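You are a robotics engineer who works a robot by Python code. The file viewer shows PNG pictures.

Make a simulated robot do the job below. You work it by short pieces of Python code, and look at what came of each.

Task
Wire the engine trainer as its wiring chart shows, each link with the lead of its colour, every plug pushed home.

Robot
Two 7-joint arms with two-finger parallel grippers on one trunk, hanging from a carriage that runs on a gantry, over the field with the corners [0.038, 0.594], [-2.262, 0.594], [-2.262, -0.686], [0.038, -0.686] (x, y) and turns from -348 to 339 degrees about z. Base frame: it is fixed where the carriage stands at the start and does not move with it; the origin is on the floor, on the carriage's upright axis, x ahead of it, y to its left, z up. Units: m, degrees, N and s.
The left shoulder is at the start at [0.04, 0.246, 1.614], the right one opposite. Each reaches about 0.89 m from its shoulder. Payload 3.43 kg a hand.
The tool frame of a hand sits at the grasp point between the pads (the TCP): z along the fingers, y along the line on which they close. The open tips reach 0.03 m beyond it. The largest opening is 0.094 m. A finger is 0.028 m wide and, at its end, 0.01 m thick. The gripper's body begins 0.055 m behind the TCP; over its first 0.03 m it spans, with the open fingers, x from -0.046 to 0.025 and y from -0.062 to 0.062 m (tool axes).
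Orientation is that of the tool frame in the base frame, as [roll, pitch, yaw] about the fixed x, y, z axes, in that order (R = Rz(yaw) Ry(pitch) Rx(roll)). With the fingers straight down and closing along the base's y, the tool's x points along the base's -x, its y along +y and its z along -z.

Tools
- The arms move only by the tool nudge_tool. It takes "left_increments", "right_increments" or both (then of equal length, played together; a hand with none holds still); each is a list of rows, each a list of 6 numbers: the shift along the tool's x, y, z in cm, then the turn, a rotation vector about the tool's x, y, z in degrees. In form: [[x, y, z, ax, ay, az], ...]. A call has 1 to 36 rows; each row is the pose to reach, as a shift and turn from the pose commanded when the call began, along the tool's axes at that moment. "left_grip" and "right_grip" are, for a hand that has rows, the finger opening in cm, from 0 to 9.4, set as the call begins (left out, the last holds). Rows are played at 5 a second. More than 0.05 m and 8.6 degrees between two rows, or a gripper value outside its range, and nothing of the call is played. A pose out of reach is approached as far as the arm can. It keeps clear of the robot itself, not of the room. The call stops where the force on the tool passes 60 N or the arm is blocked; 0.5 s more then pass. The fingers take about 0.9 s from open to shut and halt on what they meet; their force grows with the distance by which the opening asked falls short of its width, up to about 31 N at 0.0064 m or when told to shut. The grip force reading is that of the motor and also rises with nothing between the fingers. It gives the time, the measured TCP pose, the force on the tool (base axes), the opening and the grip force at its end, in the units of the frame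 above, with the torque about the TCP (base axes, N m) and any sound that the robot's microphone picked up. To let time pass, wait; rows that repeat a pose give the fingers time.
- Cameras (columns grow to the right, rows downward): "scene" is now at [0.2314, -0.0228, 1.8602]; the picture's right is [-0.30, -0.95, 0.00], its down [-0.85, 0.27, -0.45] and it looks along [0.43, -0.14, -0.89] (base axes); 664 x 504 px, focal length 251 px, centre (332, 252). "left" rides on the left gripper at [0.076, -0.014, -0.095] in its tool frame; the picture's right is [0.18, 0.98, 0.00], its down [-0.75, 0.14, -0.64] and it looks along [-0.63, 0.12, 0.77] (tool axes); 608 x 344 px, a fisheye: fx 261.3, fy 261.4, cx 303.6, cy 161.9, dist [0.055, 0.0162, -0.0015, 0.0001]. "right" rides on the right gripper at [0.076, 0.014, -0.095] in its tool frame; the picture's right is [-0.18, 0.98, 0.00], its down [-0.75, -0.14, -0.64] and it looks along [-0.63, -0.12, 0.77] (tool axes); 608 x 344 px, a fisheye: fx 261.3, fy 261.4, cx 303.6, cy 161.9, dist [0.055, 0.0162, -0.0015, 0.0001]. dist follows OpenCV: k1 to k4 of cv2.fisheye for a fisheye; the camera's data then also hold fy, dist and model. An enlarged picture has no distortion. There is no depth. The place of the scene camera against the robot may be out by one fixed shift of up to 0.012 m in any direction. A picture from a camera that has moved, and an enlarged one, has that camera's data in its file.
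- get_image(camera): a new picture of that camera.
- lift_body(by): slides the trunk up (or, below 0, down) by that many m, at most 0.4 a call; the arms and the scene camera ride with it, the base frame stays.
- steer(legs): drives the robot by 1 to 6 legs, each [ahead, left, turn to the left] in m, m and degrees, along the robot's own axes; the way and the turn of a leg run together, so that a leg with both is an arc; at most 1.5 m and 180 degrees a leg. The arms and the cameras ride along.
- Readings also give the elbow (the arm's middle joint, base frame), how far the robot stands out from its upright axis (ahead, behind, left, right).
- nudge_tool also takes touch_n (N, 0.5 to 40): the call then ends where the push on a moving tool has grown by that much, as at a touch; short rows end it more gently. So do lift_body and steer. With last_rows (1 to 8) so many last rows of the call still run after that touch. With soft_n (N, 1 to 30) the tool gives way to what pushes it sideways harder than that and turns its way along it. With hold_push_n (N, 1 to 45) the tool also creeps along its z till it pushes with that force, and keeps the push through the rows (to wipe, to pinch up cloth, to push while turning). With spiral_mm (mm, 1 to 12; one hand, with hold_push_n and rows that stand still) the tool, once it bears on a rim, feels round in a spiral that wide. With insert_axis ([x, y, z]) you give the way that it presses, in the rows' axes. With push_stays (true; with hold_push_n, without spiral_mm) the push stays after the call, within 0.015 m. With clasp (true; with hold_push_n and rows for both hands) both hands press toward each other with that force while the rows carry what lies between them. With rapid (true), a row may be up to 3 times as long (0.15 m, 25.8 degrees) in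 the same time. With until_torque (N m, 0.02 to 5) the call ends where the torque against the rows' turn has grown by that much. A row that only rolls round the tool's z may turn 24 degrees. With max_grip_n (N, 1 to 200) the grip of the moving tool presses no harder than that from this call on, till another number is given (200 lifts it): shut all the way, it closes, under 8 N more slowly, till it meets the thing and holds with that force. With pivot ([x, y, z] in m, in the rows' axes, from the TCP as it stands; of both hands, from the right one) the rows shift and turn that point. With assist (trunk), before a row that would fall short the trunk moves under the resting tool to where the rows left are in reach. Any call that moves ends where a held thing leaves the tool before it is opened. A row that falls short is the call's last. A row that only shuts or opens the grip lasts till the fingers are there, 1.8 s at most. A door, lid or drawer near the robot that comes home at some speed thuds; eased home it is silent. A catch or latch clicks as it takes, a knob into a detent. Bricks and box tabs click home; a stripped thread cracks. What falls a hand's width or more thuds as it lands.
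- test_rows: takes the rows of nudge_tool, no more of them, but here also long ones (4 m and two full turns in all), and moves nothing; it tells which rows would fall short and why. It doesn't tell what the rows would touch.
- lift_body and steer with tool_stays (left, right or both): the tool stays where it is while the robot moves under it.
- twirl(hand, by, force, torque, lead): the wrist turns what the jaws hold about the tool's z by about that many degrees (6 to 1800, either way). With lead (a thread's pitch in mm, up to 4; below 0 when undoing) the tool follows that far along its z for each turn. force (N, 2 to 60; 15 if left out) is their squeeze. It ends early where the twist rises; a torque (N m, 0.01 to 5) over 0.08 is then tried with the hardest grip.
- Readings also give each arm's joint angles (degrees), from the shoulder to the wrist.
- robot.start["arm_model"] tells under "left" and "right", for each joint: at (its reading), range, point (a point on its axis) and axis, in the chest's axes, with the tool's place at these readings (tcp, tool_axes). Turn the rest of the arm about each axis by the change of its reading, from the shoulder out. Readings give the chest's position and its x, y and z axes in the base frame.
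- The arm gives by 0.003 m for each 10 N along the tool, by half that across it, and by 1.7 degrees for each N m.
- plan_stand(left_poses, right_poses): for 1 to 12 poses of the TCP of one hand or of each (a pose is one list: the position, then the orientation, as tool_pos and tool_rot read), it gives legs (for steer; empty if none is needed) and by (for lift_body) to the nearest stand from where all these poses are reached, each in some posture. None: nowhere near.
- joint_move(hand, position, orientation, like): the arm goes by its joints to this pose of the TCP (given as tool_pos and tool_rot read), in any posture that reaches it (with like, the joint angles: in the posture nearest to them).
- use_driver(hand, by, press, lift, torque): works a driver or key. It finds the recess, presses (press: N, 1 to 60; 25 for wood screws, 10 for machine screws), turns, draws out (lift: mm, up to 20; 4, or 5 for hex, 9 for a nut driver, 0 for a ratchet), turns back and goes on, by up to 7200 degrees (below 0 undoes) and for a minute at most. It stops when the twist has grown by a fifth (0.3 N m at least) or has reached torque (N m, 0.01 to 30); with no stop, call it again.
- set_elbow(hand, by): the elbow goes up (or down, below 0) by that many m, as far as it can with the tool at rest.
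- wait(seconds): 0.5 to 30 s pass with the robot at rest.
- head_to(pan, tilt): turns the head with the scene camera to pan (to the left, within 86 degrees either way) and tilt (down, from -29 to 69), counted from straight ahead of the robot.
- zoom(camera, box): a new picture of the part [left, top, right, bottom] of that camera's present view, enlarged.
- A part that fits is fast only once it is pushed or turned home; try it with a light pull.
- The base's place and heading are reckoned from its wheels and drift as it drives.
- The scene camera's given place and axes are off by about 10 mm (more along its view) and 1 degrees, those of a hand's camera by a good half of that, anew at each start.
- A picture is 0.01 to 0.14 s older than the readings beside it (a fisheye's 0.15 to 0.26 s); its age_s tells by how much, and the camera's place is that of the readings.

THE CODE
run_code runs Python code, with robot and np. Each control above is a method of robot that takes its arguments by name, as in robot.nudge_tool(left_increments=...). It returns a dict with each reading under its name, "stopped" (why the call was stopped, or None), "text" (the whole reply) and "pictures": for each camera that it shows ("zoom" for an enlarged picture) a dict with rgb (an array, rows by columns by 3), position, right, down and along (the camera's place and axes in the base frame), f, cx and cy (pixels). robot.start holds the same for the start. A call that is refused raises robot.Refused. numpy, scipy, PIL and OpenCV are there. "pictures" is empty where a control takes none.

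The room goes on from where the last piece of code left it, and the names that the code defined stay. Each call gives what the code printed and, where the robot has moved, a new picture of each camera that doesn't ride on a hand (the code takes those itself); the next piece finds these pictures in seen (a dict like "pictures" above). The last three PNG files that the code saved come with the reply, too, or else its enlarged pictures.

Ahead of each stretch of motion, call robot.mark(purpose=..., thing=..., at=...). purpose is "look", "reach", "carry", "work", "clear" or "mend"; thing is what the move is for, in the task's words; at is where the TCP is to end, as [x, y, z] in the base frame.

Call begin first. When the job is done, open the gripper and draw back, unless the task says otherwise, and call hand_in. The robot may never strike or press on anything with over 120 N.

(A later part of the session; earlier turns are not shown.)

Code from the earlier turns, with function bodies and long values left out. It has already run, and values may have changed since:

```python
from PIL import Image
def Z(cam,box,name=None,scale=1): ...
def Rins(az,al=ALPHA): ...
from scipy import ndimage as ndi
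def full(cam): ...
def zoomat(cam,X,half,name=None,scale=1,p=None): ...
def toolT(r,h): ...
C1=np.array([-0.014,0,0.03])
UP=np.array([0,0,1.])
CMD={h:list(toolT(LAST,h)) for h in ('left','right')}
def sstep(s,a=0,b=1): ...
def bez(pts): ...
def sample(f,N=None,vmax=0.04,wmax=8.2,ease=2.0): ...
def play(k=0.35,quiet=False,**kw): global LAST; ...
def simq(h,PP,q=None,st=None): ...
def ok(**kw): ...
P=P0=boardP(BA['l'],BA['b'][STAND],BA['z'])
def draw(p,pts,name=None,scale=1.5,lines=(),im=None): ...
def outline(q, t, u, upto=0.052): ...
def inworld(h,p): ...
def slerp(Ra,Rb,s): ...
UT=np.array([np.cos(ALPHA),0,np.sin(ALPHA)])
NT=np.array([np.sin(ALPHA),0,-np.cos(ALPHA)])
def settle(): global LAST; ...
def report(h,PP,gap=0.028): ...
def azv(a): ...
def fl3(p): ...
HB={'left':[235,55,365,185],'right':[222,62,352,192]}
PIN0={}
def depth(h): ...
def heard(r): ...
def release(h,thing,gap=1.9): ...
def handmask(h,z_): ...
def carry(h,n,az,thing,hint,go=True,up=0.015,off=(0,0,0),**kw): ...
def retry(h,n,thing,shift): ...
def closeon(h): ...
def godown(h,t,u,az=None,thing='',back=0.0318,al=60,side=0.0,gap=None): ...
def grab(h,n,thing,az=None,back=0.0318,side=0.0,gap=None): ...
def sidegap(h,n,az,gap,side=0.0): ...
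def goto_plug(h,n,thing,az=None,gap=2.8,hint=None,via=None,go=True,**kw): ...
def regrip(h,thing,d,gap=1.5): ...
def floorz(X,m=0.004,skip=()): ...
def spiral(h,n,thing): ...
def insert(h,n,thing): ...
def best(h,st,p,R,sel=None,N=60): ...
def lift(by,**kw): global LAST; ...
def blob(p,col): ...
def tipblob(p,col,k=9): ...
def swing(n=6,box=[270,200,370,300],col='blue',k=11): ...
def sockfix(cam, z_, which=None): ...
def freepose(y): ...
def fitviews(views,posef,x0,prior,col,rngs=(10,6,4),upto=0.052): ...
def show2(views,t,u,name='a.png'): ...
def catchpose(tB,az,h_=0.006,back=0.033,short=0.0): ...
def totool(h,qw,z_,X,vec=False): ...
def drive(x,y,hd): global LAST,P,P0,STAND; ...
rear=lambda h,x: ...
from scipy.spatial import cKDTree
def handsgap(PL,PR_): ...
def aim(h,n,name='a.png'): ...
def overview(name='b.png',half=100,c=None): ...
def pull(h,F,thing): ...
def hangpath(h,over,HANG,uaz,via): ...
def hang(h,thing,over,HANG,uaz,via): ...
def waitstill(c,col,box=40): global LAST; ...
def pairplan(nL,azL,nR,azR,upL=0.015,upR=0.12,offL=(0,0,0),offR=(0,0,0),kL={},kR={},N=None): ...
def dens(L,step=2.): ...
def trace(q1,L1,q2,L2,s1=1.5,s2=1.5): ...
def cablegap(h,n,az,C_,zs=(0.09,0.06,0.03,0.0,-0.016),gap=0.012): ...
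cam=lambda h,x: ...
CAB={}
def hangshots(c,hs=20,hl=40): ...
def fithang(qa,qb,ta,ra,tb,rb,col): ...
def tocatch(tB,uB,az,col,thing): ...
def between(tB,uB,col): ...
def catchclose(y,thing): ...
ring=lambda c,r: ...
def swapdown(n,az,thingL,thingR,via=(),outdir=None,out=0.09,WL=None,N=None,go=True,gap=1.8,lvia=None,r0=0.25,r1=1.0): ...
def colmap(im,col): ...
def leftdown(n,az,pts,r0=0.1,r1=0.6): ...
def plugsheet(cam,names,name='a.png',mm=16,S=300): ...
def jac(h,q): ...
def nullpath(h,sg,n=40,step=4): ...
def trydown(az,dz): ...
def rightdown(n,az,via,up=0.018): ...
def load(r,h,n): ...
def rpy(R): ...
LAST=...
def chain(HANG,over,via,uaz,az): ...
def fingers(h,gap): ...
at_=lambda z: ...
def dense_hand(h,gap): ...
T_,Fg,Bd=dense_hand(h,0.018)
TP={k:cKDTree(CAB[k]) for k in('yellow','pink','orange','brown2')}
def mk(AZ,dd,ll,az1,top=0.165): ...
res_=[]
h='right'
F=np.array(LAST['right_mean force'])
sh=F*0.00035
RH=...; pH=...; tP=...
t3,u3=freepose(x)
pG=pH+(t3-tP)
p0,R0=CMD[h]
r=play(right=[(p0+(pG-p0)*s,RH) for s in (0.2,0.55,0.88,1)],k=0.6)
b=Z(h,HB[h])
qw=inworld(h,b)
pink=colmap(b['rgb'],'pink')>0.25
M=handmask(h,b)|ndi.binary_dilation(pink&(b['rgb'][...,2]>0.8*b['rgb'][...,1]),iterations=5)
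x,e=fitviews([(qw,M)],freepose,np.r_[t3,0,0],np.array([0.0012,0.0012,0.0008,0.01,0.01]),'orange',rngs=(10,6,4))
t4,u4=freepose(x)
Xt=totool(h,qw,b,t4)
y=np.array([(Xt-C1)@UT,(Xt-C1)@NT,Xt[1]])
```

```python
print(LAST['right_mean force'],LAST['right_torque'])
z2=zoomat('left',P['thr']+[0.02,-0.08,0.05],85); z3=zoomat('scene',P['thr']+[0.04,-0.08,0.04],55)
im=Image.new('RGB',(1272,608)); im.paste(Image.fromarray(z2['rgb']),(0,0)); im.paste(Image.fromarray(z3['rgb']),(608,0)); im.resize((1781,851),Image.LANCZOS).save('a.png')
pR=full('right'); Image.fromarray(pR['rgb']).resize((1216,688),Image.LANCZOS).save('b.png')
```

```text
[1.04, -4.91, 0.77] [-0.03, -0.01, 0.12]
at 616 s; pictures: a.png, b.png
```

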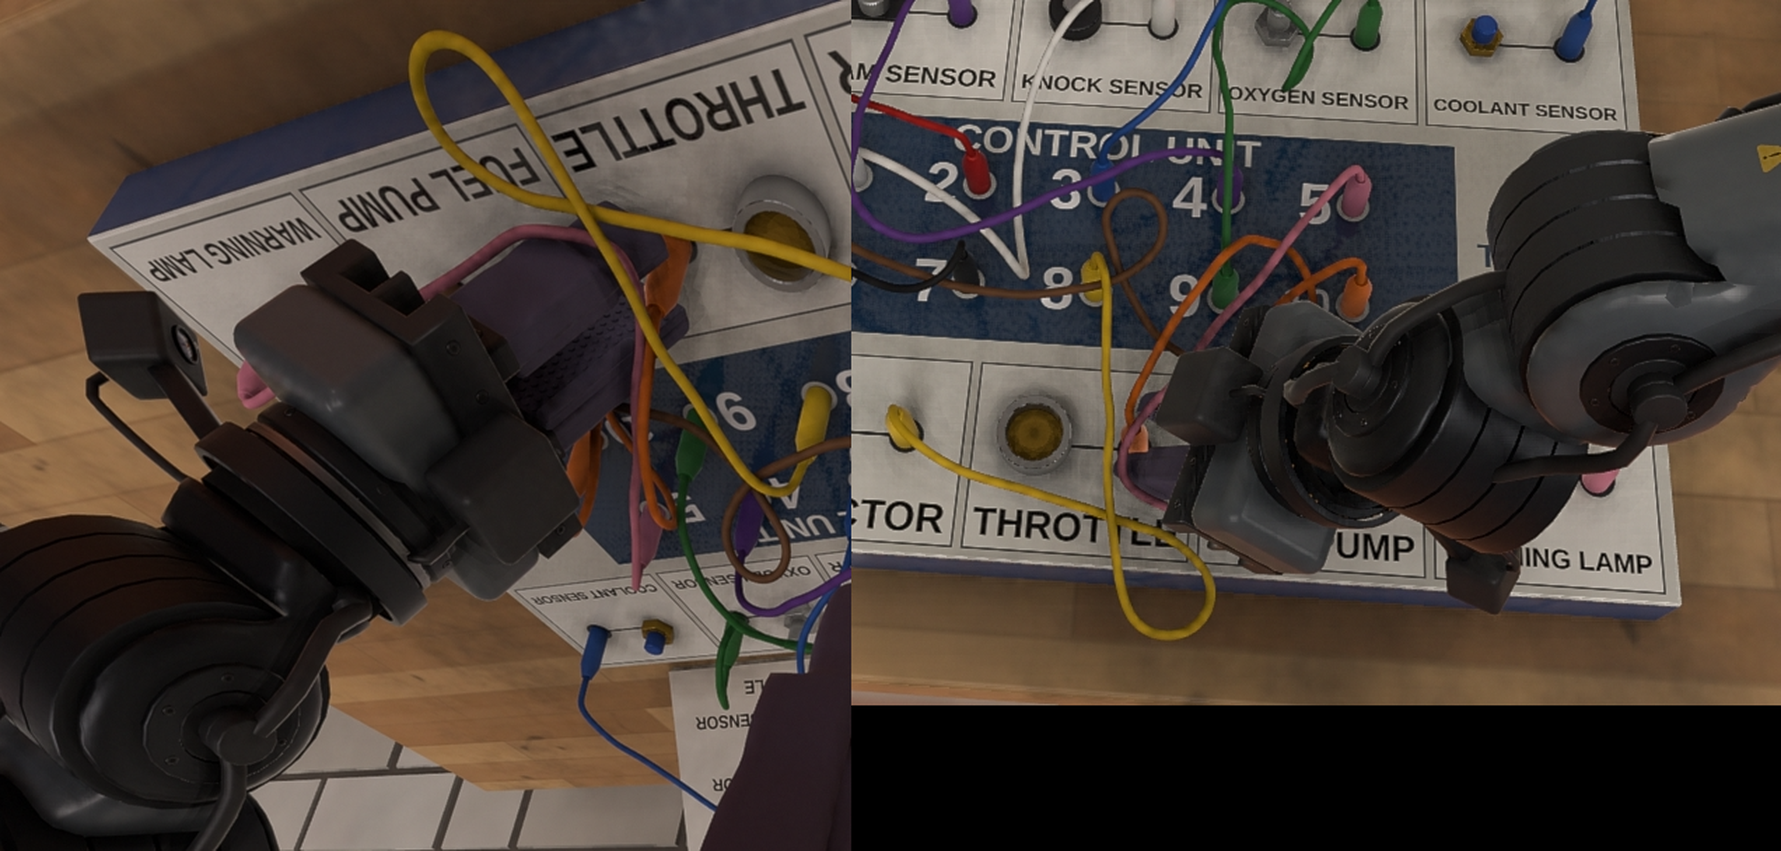

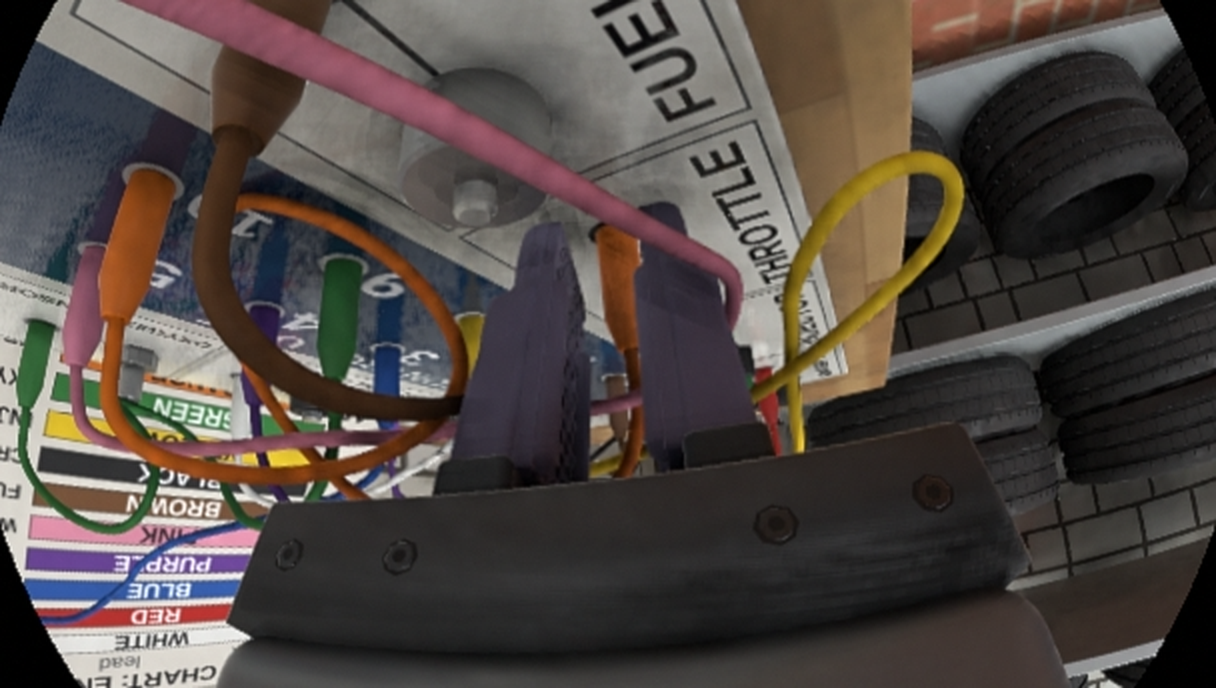

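```python
p0,R0=CMD[h]; p1=p0+R0[:,1]*0.0012
robot.mark(purpose='reach',thing='orange plug, throttle socket',at=fl3(p1))
r=play(right=[(p0,R0),(p1,R0),(p1,R0)],right_grip=0,k=1.0,quiet=True); settle(); print(LAST['right_finger_gap'],load(LAST,h,'thr'),LAST['right_torque'])
PIN0[h]=toolT(LAST,h)[0]+UP*0.016
def gapshot():
    return Z('right',[280,80,325,125])
g0=gapshot(); z0=zoomat('left',P['thr']+UP*0.01,22)
im=Image.new('RGB',(1216,608)); im.paste(Image.fromarray(g0['rgb']),(0,0)); im.paste(Image.fromarray(z0['rgb']),(608,0)); im.save('a.png')
```

```text
0.01 ([-0.2, -3.8, 1.2], [0.141, -0.0, 0.056]) [-0.01, 0.0, 0.03]
at 618 s; pictures: scene, a.png
```

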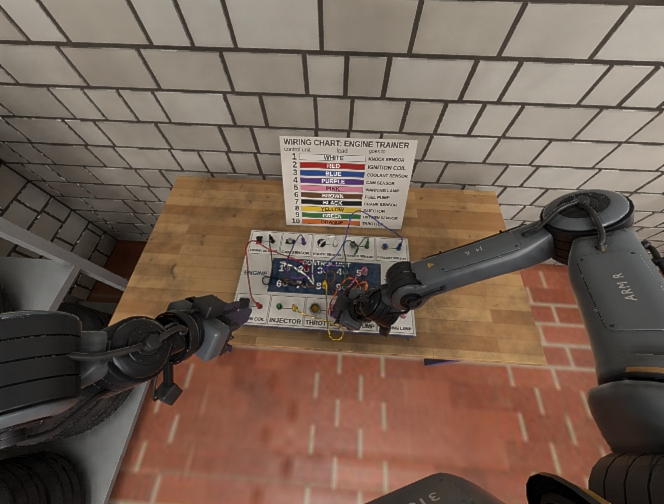

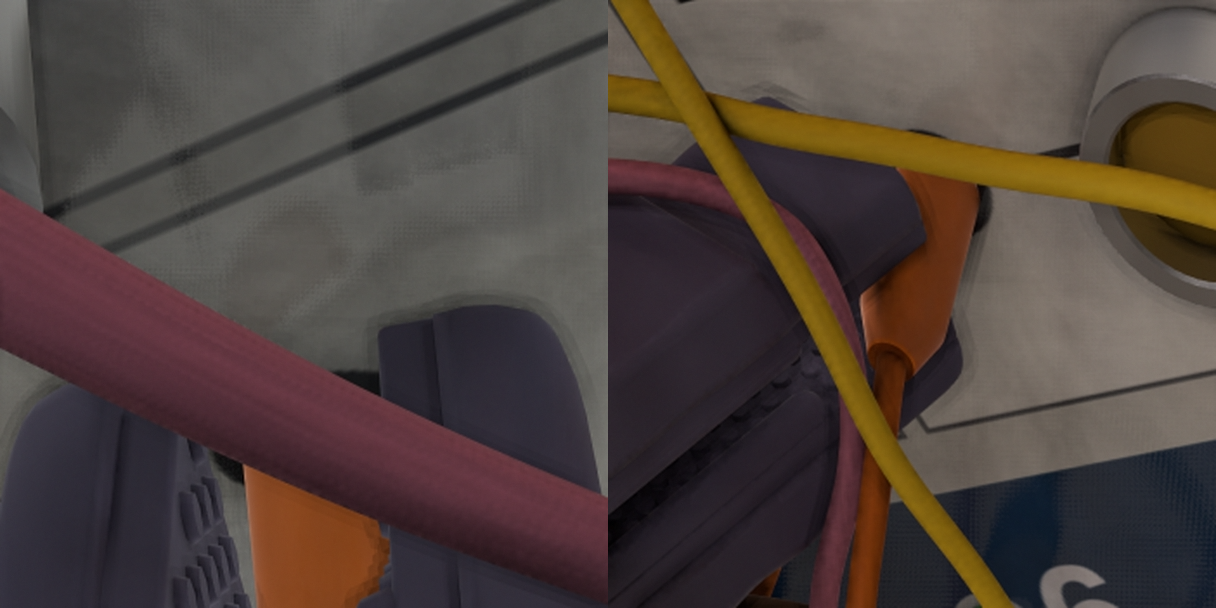

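```python
def lineshift(a,b):
    A=ndi.gaussian_filter(a['rgb'].astype(float).mean(-1),2)[20:200,330:480].mean(1); Bb=ndi.gaussian_filter(b['rgb'].astype(float).mean(-1),2)
    A2=ndi.gaussian_filter(a['rgb'].astype(float).mean(-1),2)[60:200,150:450]; A2=A2-A2.mean(); sc=[]
    for s in range(-55,20): T=Bb[60+s:200+s,150:450]; T=T-T.mean(); sc.append((A2*T).sum()/np.sqrt((A2**2).sum()*(T**2).sum()))
    return -(np.argmax(sc)-55)/19.7
robot.mark(purpose='work',thing='orange plug, throttle socket, light pull',at=fl3(CMD[h][0]))
F0=LAST['right_mean force'][2]; c=0
for dz in (0.0016,0.001,0.0008,0.0008,0.0008):
    c+=dz; r=play(right=[(CMD[h][0]+UP*dz,R0)]*4,quiet=True,k=0.0); g=gapshot(); rise=lineshift(g0,g)
    print('cmd',round(c*1e3,1),'depth',round(depth(h),2),'rise seen',round(rise,2),r['right_mean force'],r['right_wrist_force'],heard(r))
    if r['right_mean force'][2]<F0-4.5 or rise>1.0: break
settle(); g=gapshot(); print(round(lineshift(g0,g),2),LAST['right_mean force']); z0=zoomat('left',P['thr']+UP*0.01,22)
im=Image.new('RGB',(1216,608)); im.paste(Image.fromarray(g['rgb']),(0,0)); im.paste(Image.fromarray(z0['rgb']),(608,0)); im.save('a.png')
```

```text
cmd 1.6 depth 17.0 rise seen -0.15 [2.62, -2.46, -3.78] [2.3, -3.3, -4.6] []
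-0.15 [2.31, -2.75, -3.65]
at 619 s; pictures: scene, a.png
```

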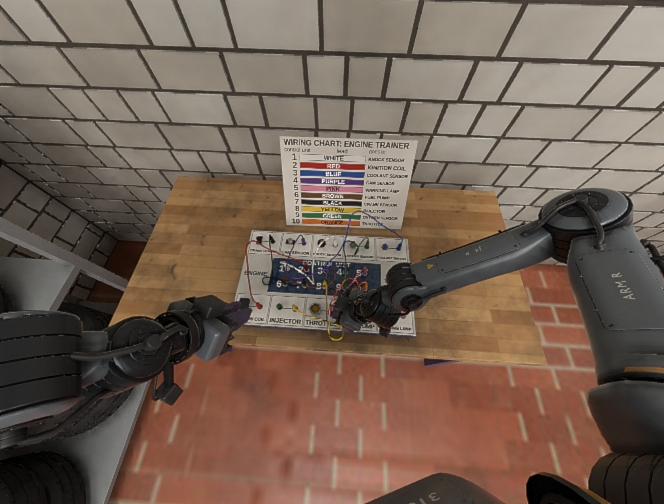

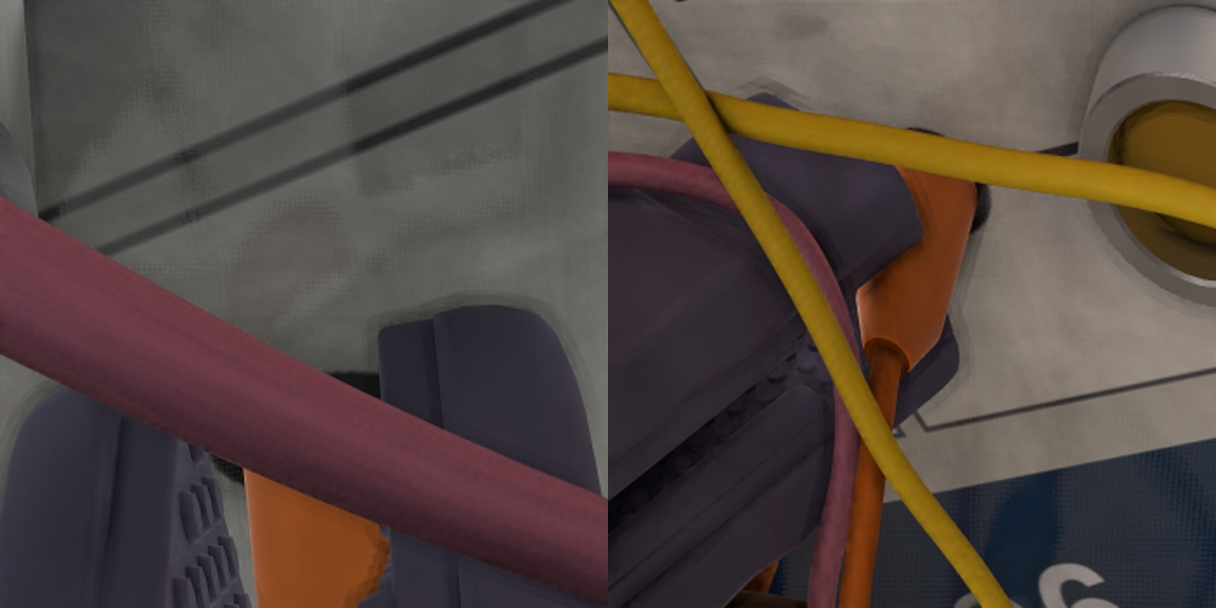

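```python
for sh in ((0.0006,0.0002,0.0004),(0.0005,0.0,0.0002)):
    r=play(right=[(CMD[h][0]+np.array(sh),R0)]*4,quiet=True,k=0.0); g=gapshot()
    print('depth',round(depth(h),2),'rise seen',round(lineshift(g0,g),2),r['right_mean force'],r['right_torque'],heard(r))
    if r['right_mean force'][0]<1.0: break
settle(); g=gapshot(); print(round(lineshift(g0,g),2),LAST['right_mean force'],LAST['right_torque']); z0=zoomat('left',P['thr']+UP*0.01,22)
im=Image.new('RGB',(1216,608)); im.paste(Image.fromarray(g['rgb']),(0,0)); im.paste(Image.fromarray(z0['rgb']),(608,0)); im.save('a.png')
```

```text
depth 17.0 rise seen -0.15 [1.57, -2.71, -3.21] [-0.12, -0.01, 0.02] []
depth 17.0 rise seen -0.15 [0.3, -2.66, -3.09] [-0.11, 0.05, 0.08] []
-0.15 [0.21, -2.39, -2.53] [-0.08, 0.03, 0.04]
at 621 s; pictures: scene, a.png
```

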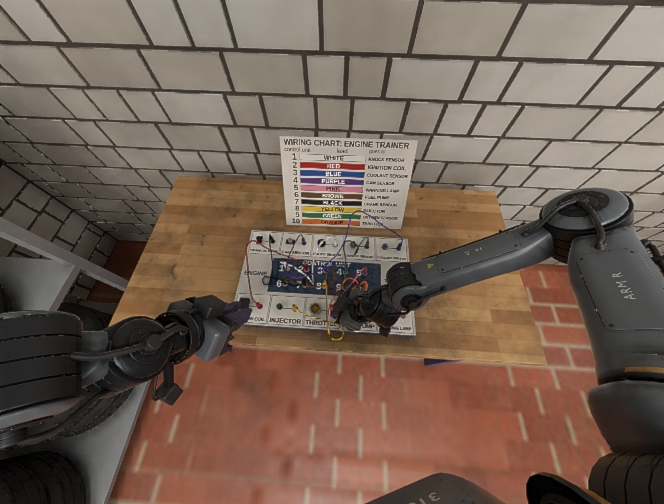

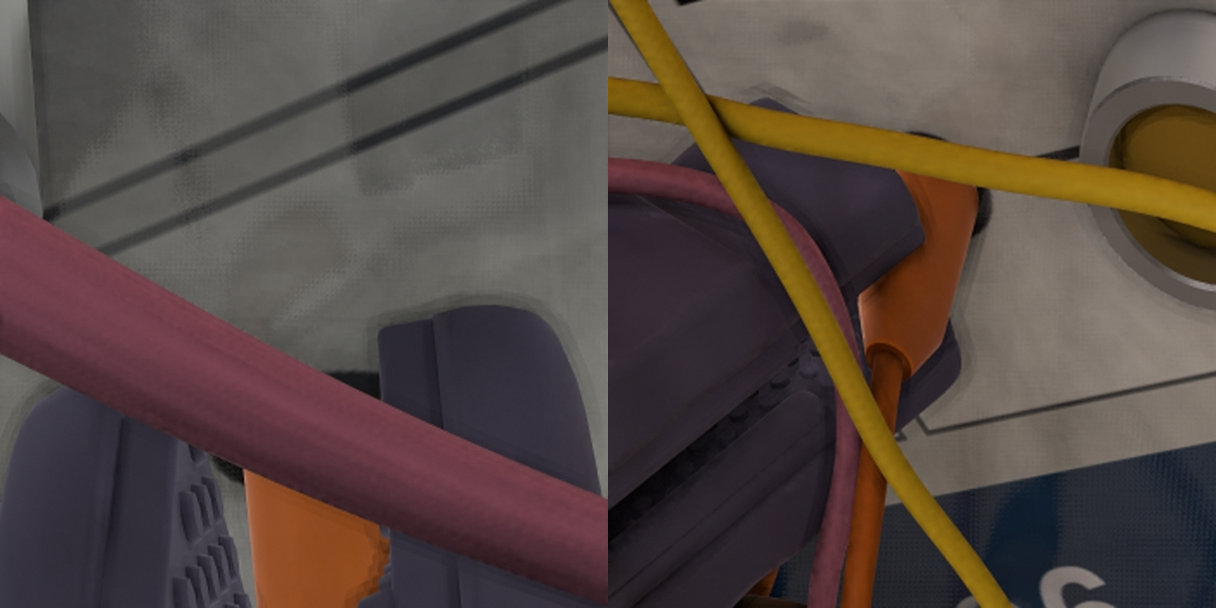

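```python
r=play(right=[(CMD[h][0]-UP*0.0022,R0)]*2,quiet=True,k=1.0); print(r['right_wrist_force'])
pa,Ra=CMD[h]; G=np.array([0,0,0.03]); ga=pa+Ra@G; dv=azv(252); lv=azv(342)
RESTR=(np.array([0.575,-0.86,1.17]),Rins(275)); g1=ga+UP*0.115+dv*0.076+lv*0.016; gR=RESTR[0]+RESTR[1]@G
Ba=bez([ga,ga+UP*0.03+dv*0.024,g1-UP*0.04-dv*0.012-lv*0.012,g1]); Bb=bez([g1,g1+UP*0.06+dv*0.015+lv*0.025,gR+np.array([-0.07,0.07,0.0]),gR])
def f(s):
    R=slerp(Ra,RESTR[1],sstep(s,0.25,0.75)); return (Ba(s/0.4) if s<0.4 else Bb((s-0.4)/0.6))-R@G,R
PP=sample(f,vmax=0.028,ease=4); k_=8
if report(h,PP,0.017):
    release(h,'orange plug, throttle socket',1.6)
    robot.mark(purpose='clear',thing='orange plug, throttle socket',at=fl3(RESTR[0]))
    r=play(right=PP,touch_n=None) if False else play(right=PP); settle(); print(heard(r),LAST['right_mean force'])
    overview('b.png',75,c=(0.54,-0.59,0.9))
```

```text
[-0.8, -4.5, 2.5]
19 (np.float64(0.0278), np.float64(4.9)) clear [-24, -16, 15, 26, 48, 66, 73, 96, 124, 149, 196, 211, 223, 233, 241, 245, 254, 262, 262]
[[  95.   61. -123.  137.  -36.  -24.   94.    0.]
 [ 115.   80. -118.  127.  -57.   15.   67.    0.]
 [ 119.   82. -117.  110.  -68.   25.   49.    0.]] maxerr 0.0
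in reach True
released 0.016 [0.3, -2.9, 0.2] []
t 627.6 stop None right pos [0.5729, -0.8571, 1.1702] F [0.2, 0.2, 0.0] gap 0.0163 0.1 q [116, 83, -113, 111, -68, 25, 50] chest z 1.3781
  > right joints allow a turn about the tool's z of: [120.0, -220.0]
  off mm [-2.1  2.9  0.2] deg 0.6
[] [-0.2, -0.21, -0.19]
at 628 s; pictures: scene, b.png
```

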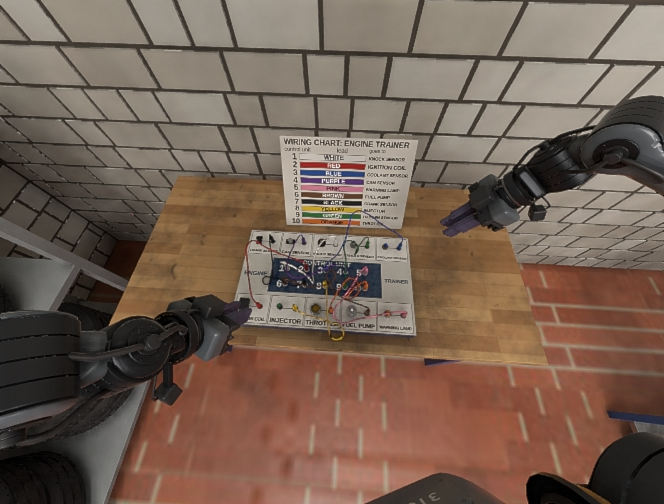

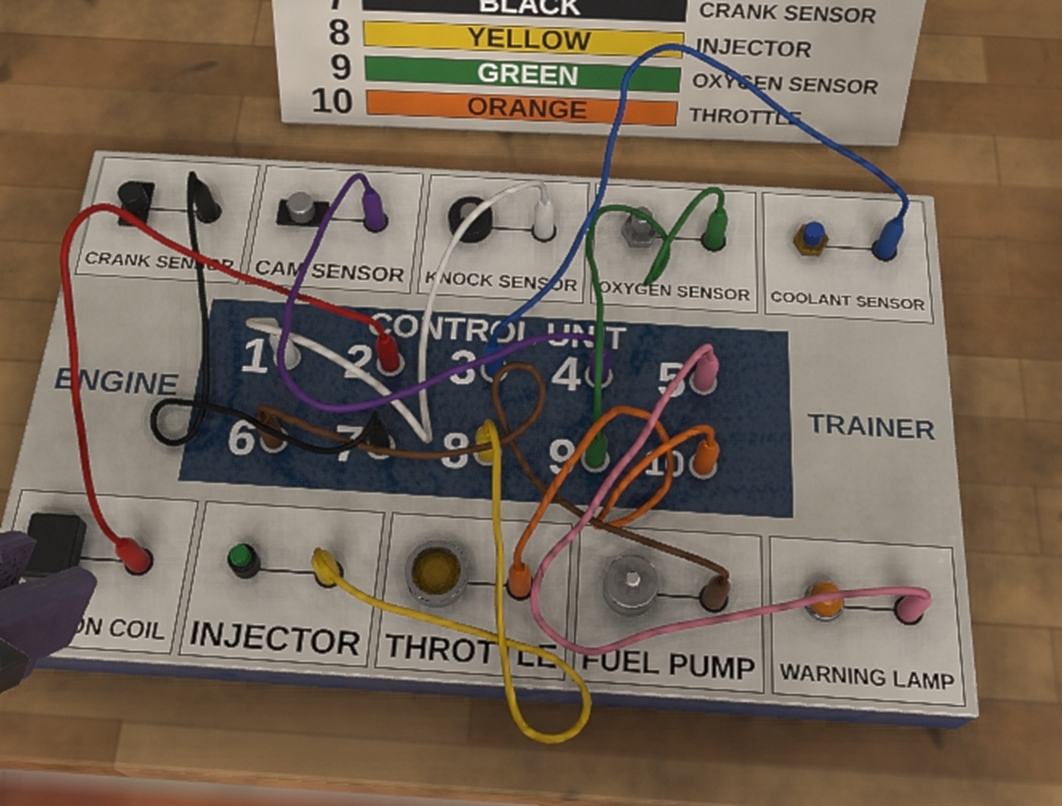

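```python
names=['c1','knock','c2','ign','c3','cool','c4','cam','c5','warn','c6','fuel','c7','crank','c8','inj','c9','oxy','c10','thr']
plugsheet('left',names,'a.png',mm=18,S=330); plugsheet('right',names,'b.png',mm=18,S=330)
Z('scene',[270,128,430,236],'c.png',1.3);
```

```text
at 628 s; pictures: a.png, b.png, c.png
```

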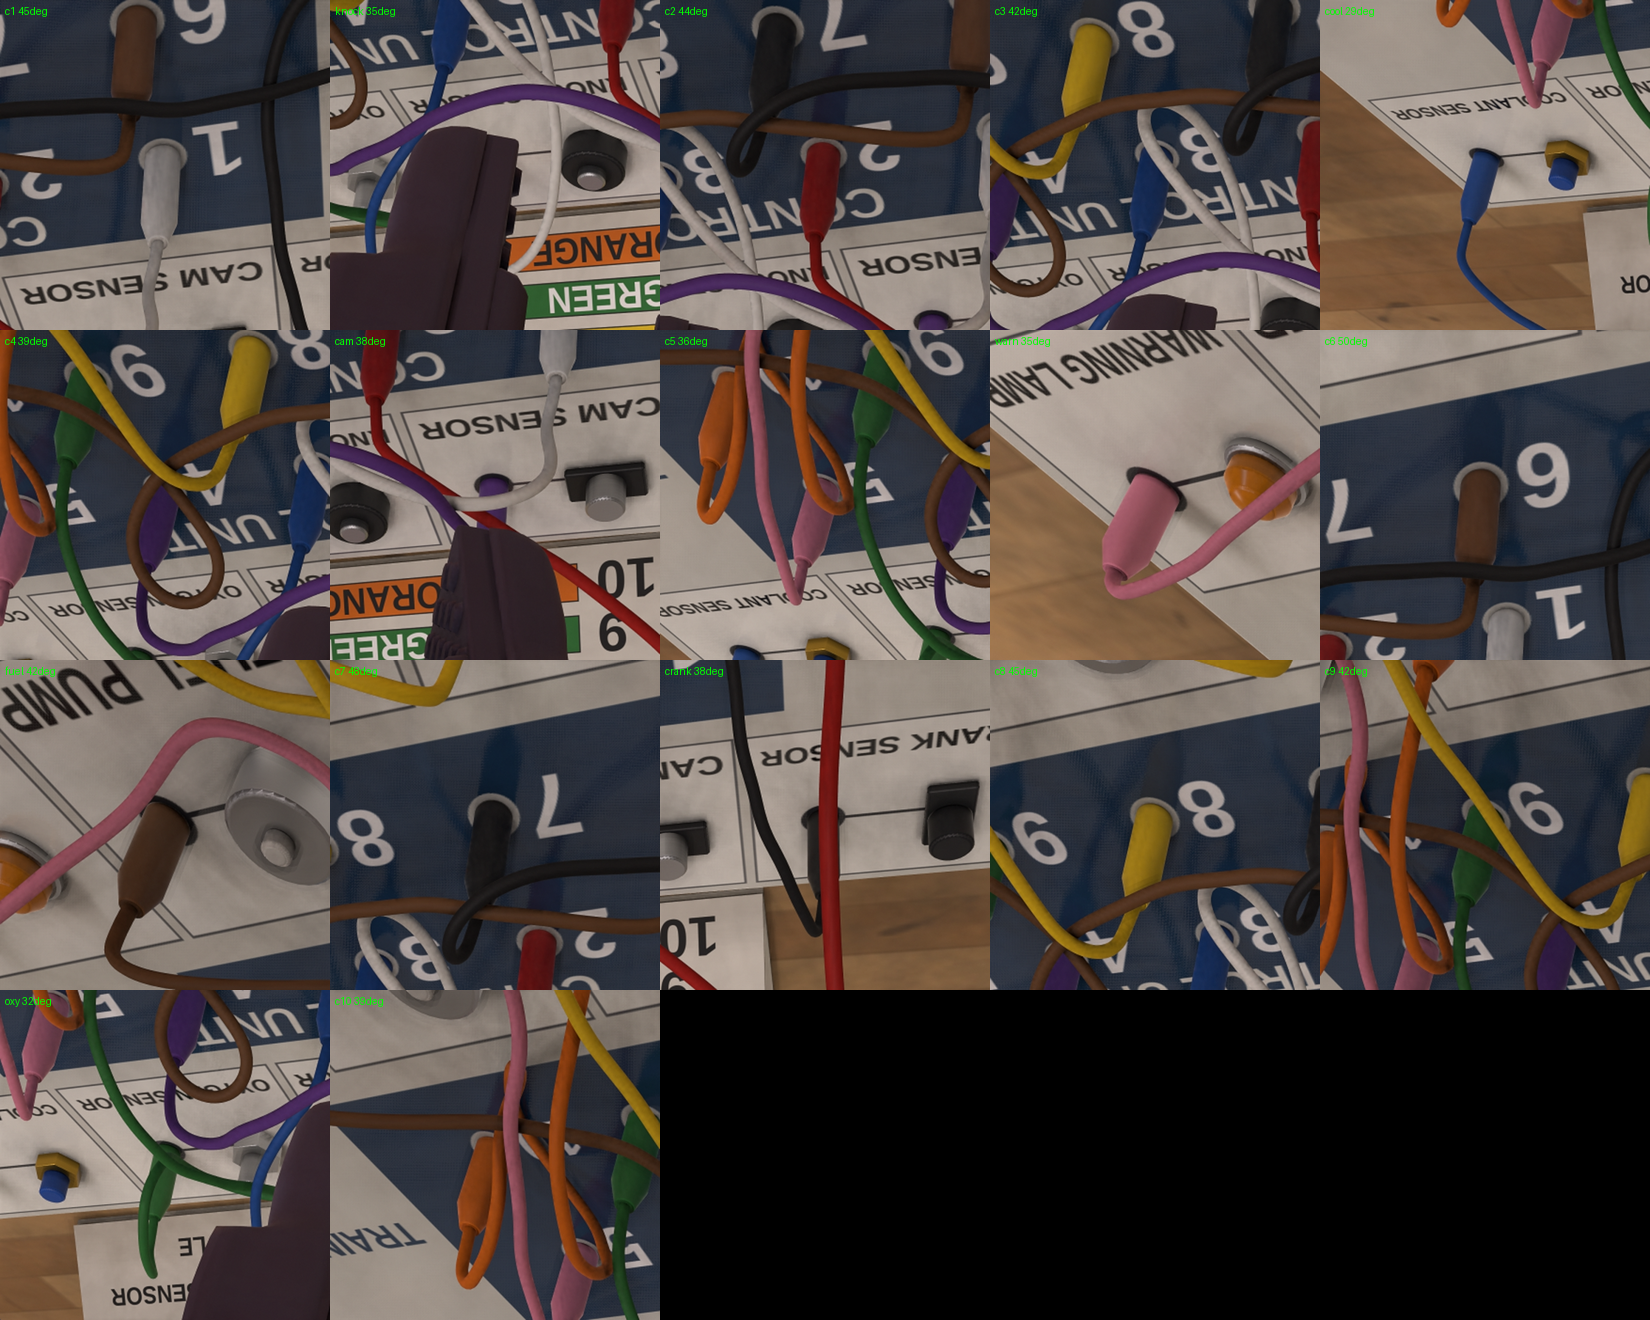

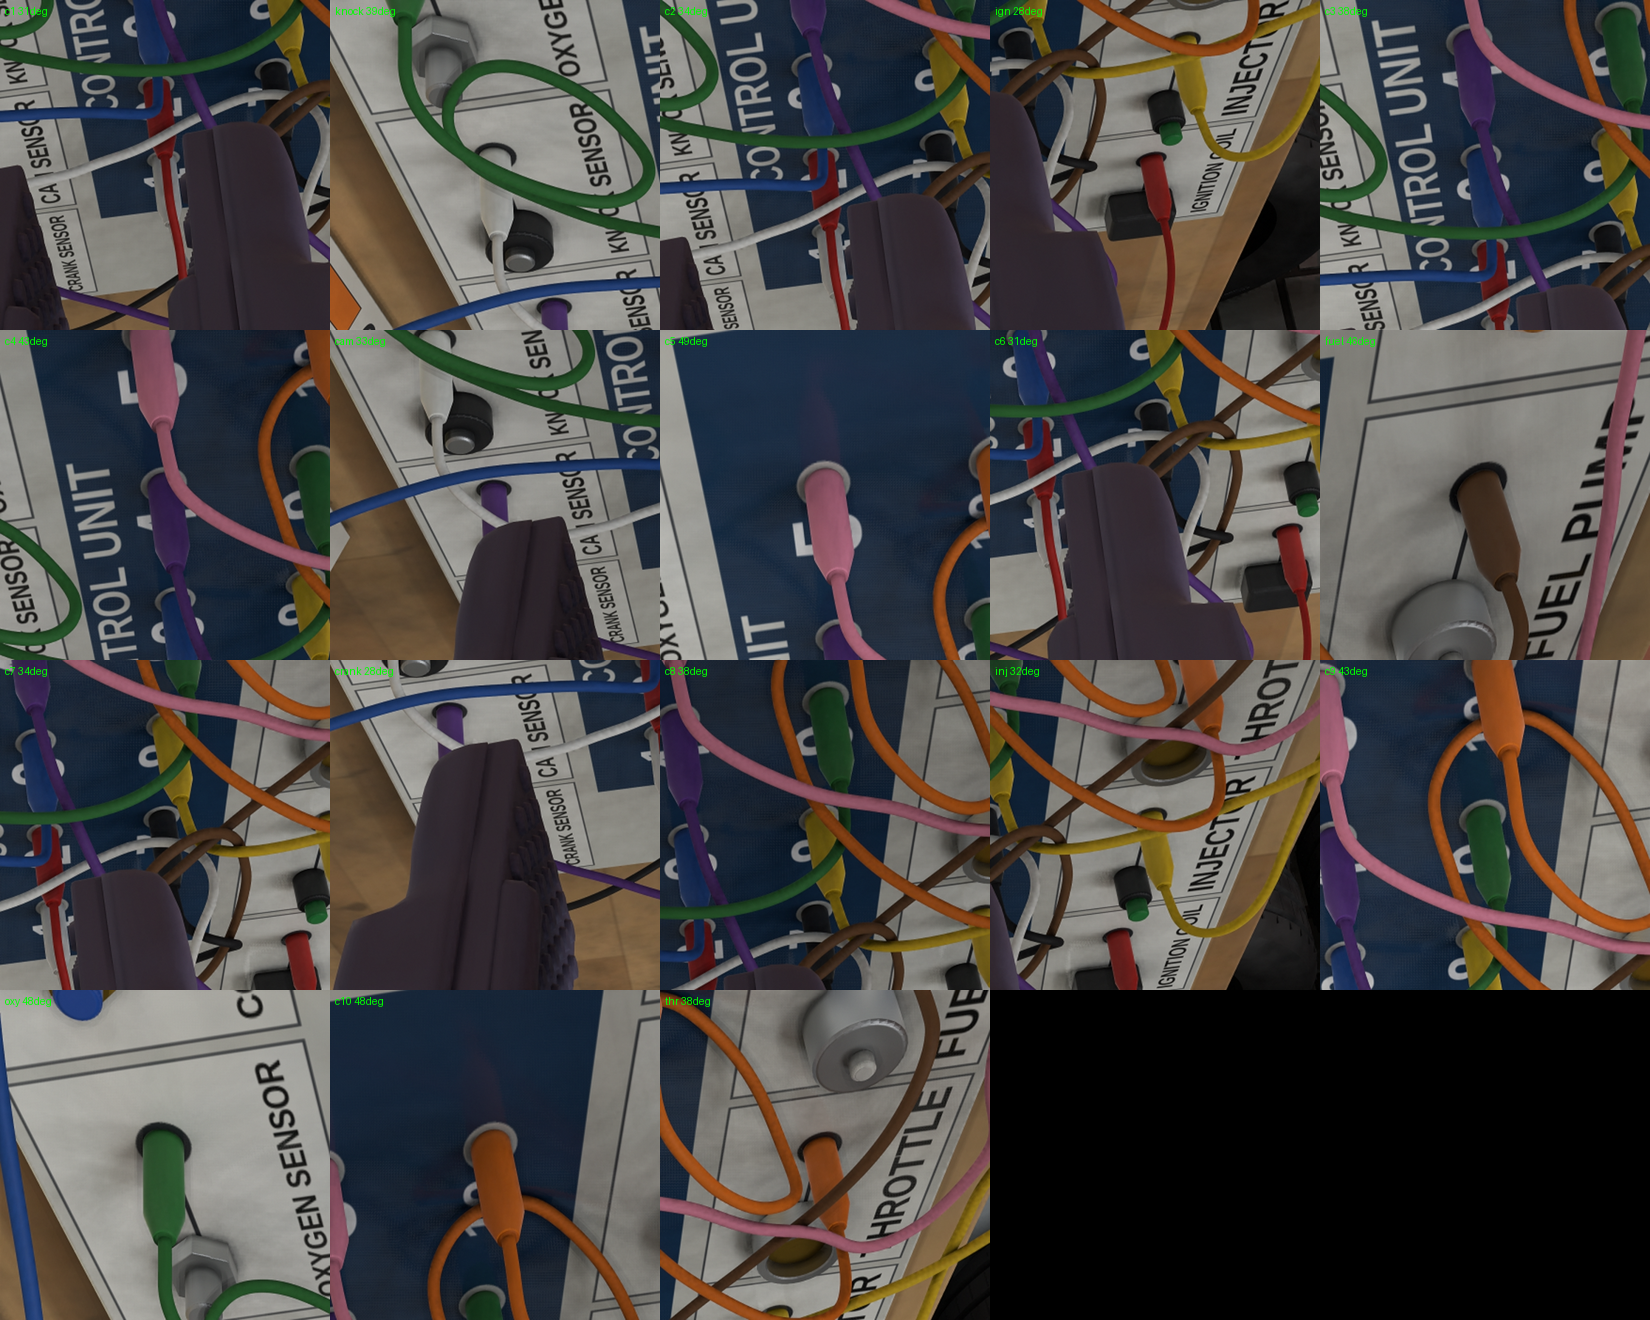

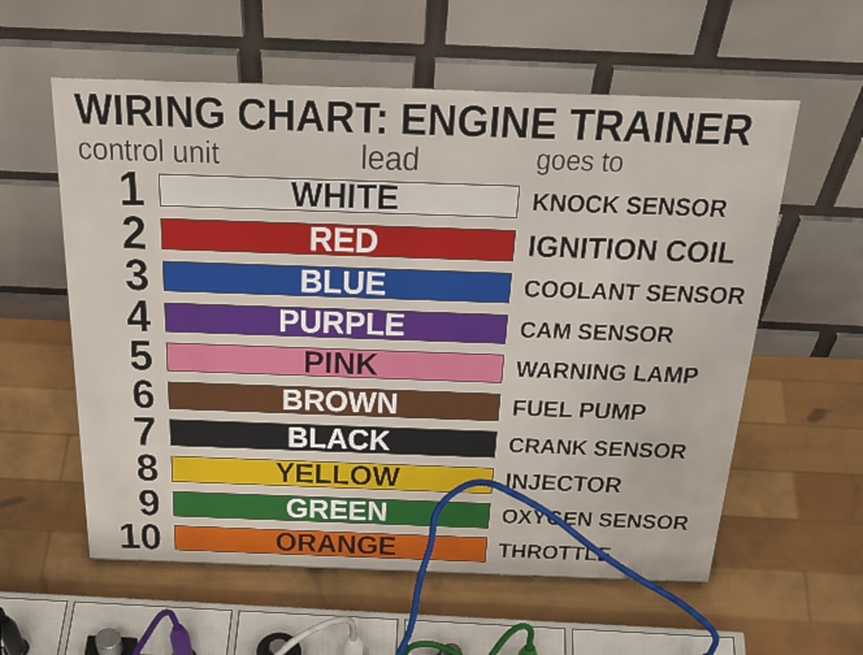

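```python
robot.mark(purpose='clear',thing='engine trainer, wired',at=fl3(CMD['right'][0]))
r=play(left=[tuple(CMD['left'])],right=[tuple(CMD['right'])],left_grip=6.0,right_grip=6.0,quiet=True); settle(); print(LAST['left_finger_gap'],LAST['right_finger_gap'],heard(r))
T=[zoomat('left',P['warn']+UP*0.006,10),zoomat('right',P['c5']+UP*0.006,13),zoomat('right',P['thr']+UP*0.006,11)]
im=Image.new('RGB',(1824,608))
for i,z in enumerate(T): im.paste(Image.fromarray(z['rgb']).resize((608,608)),(608*i,0))
im.save('a.png')
```

```text
0.0605 0.0601 []
at 630 s; pictures: scene, a.png
```

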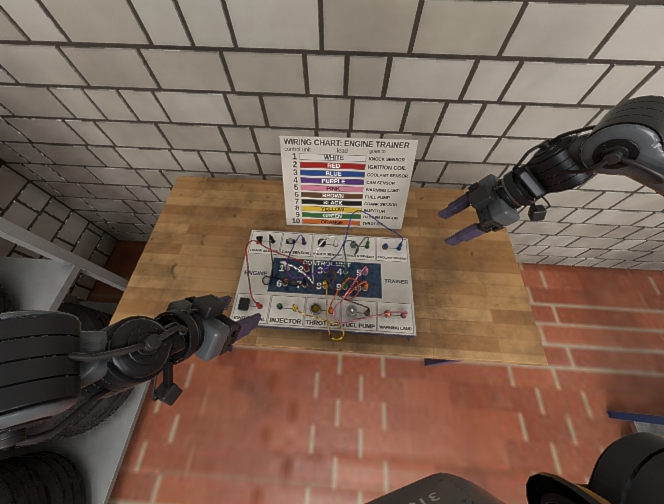

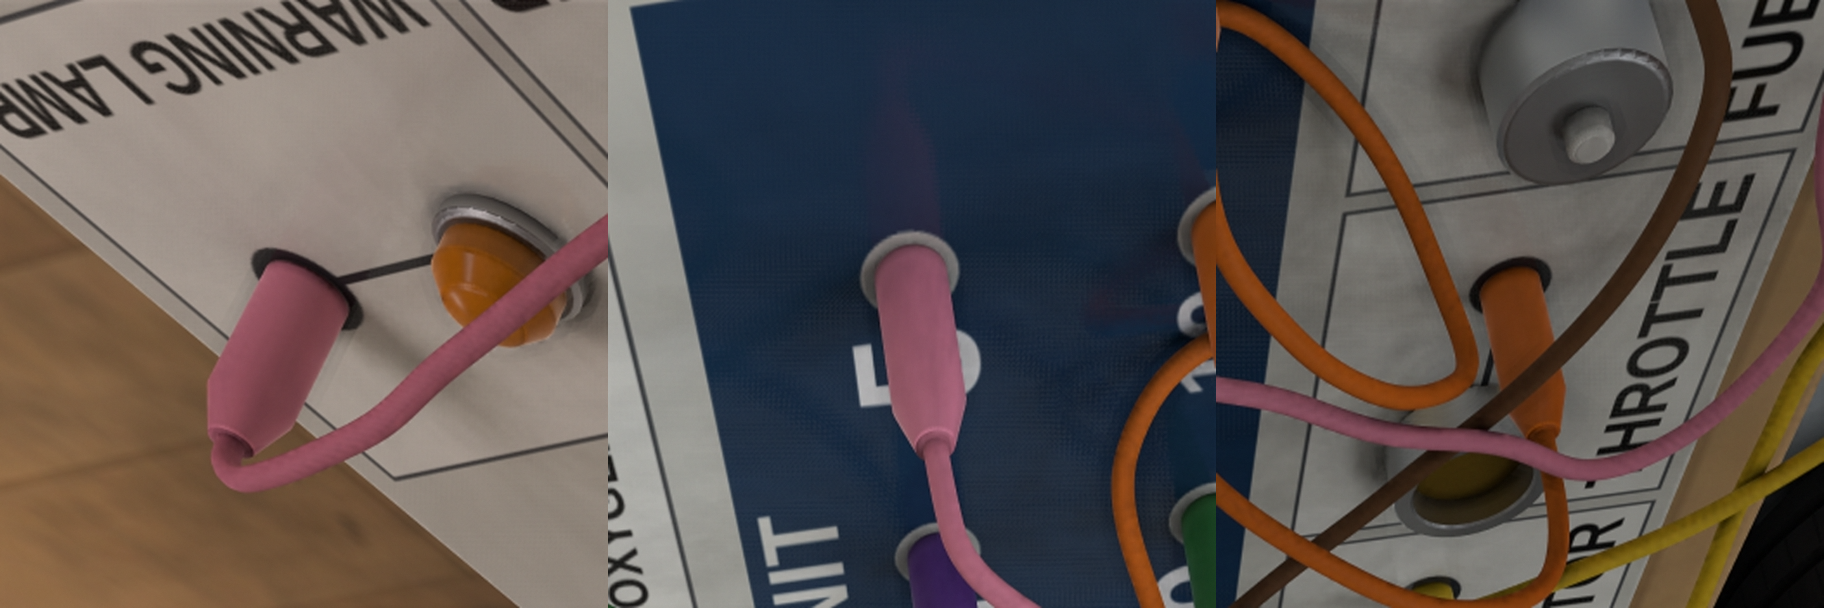

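Request:
hand_in()

```text
Handed in.
```

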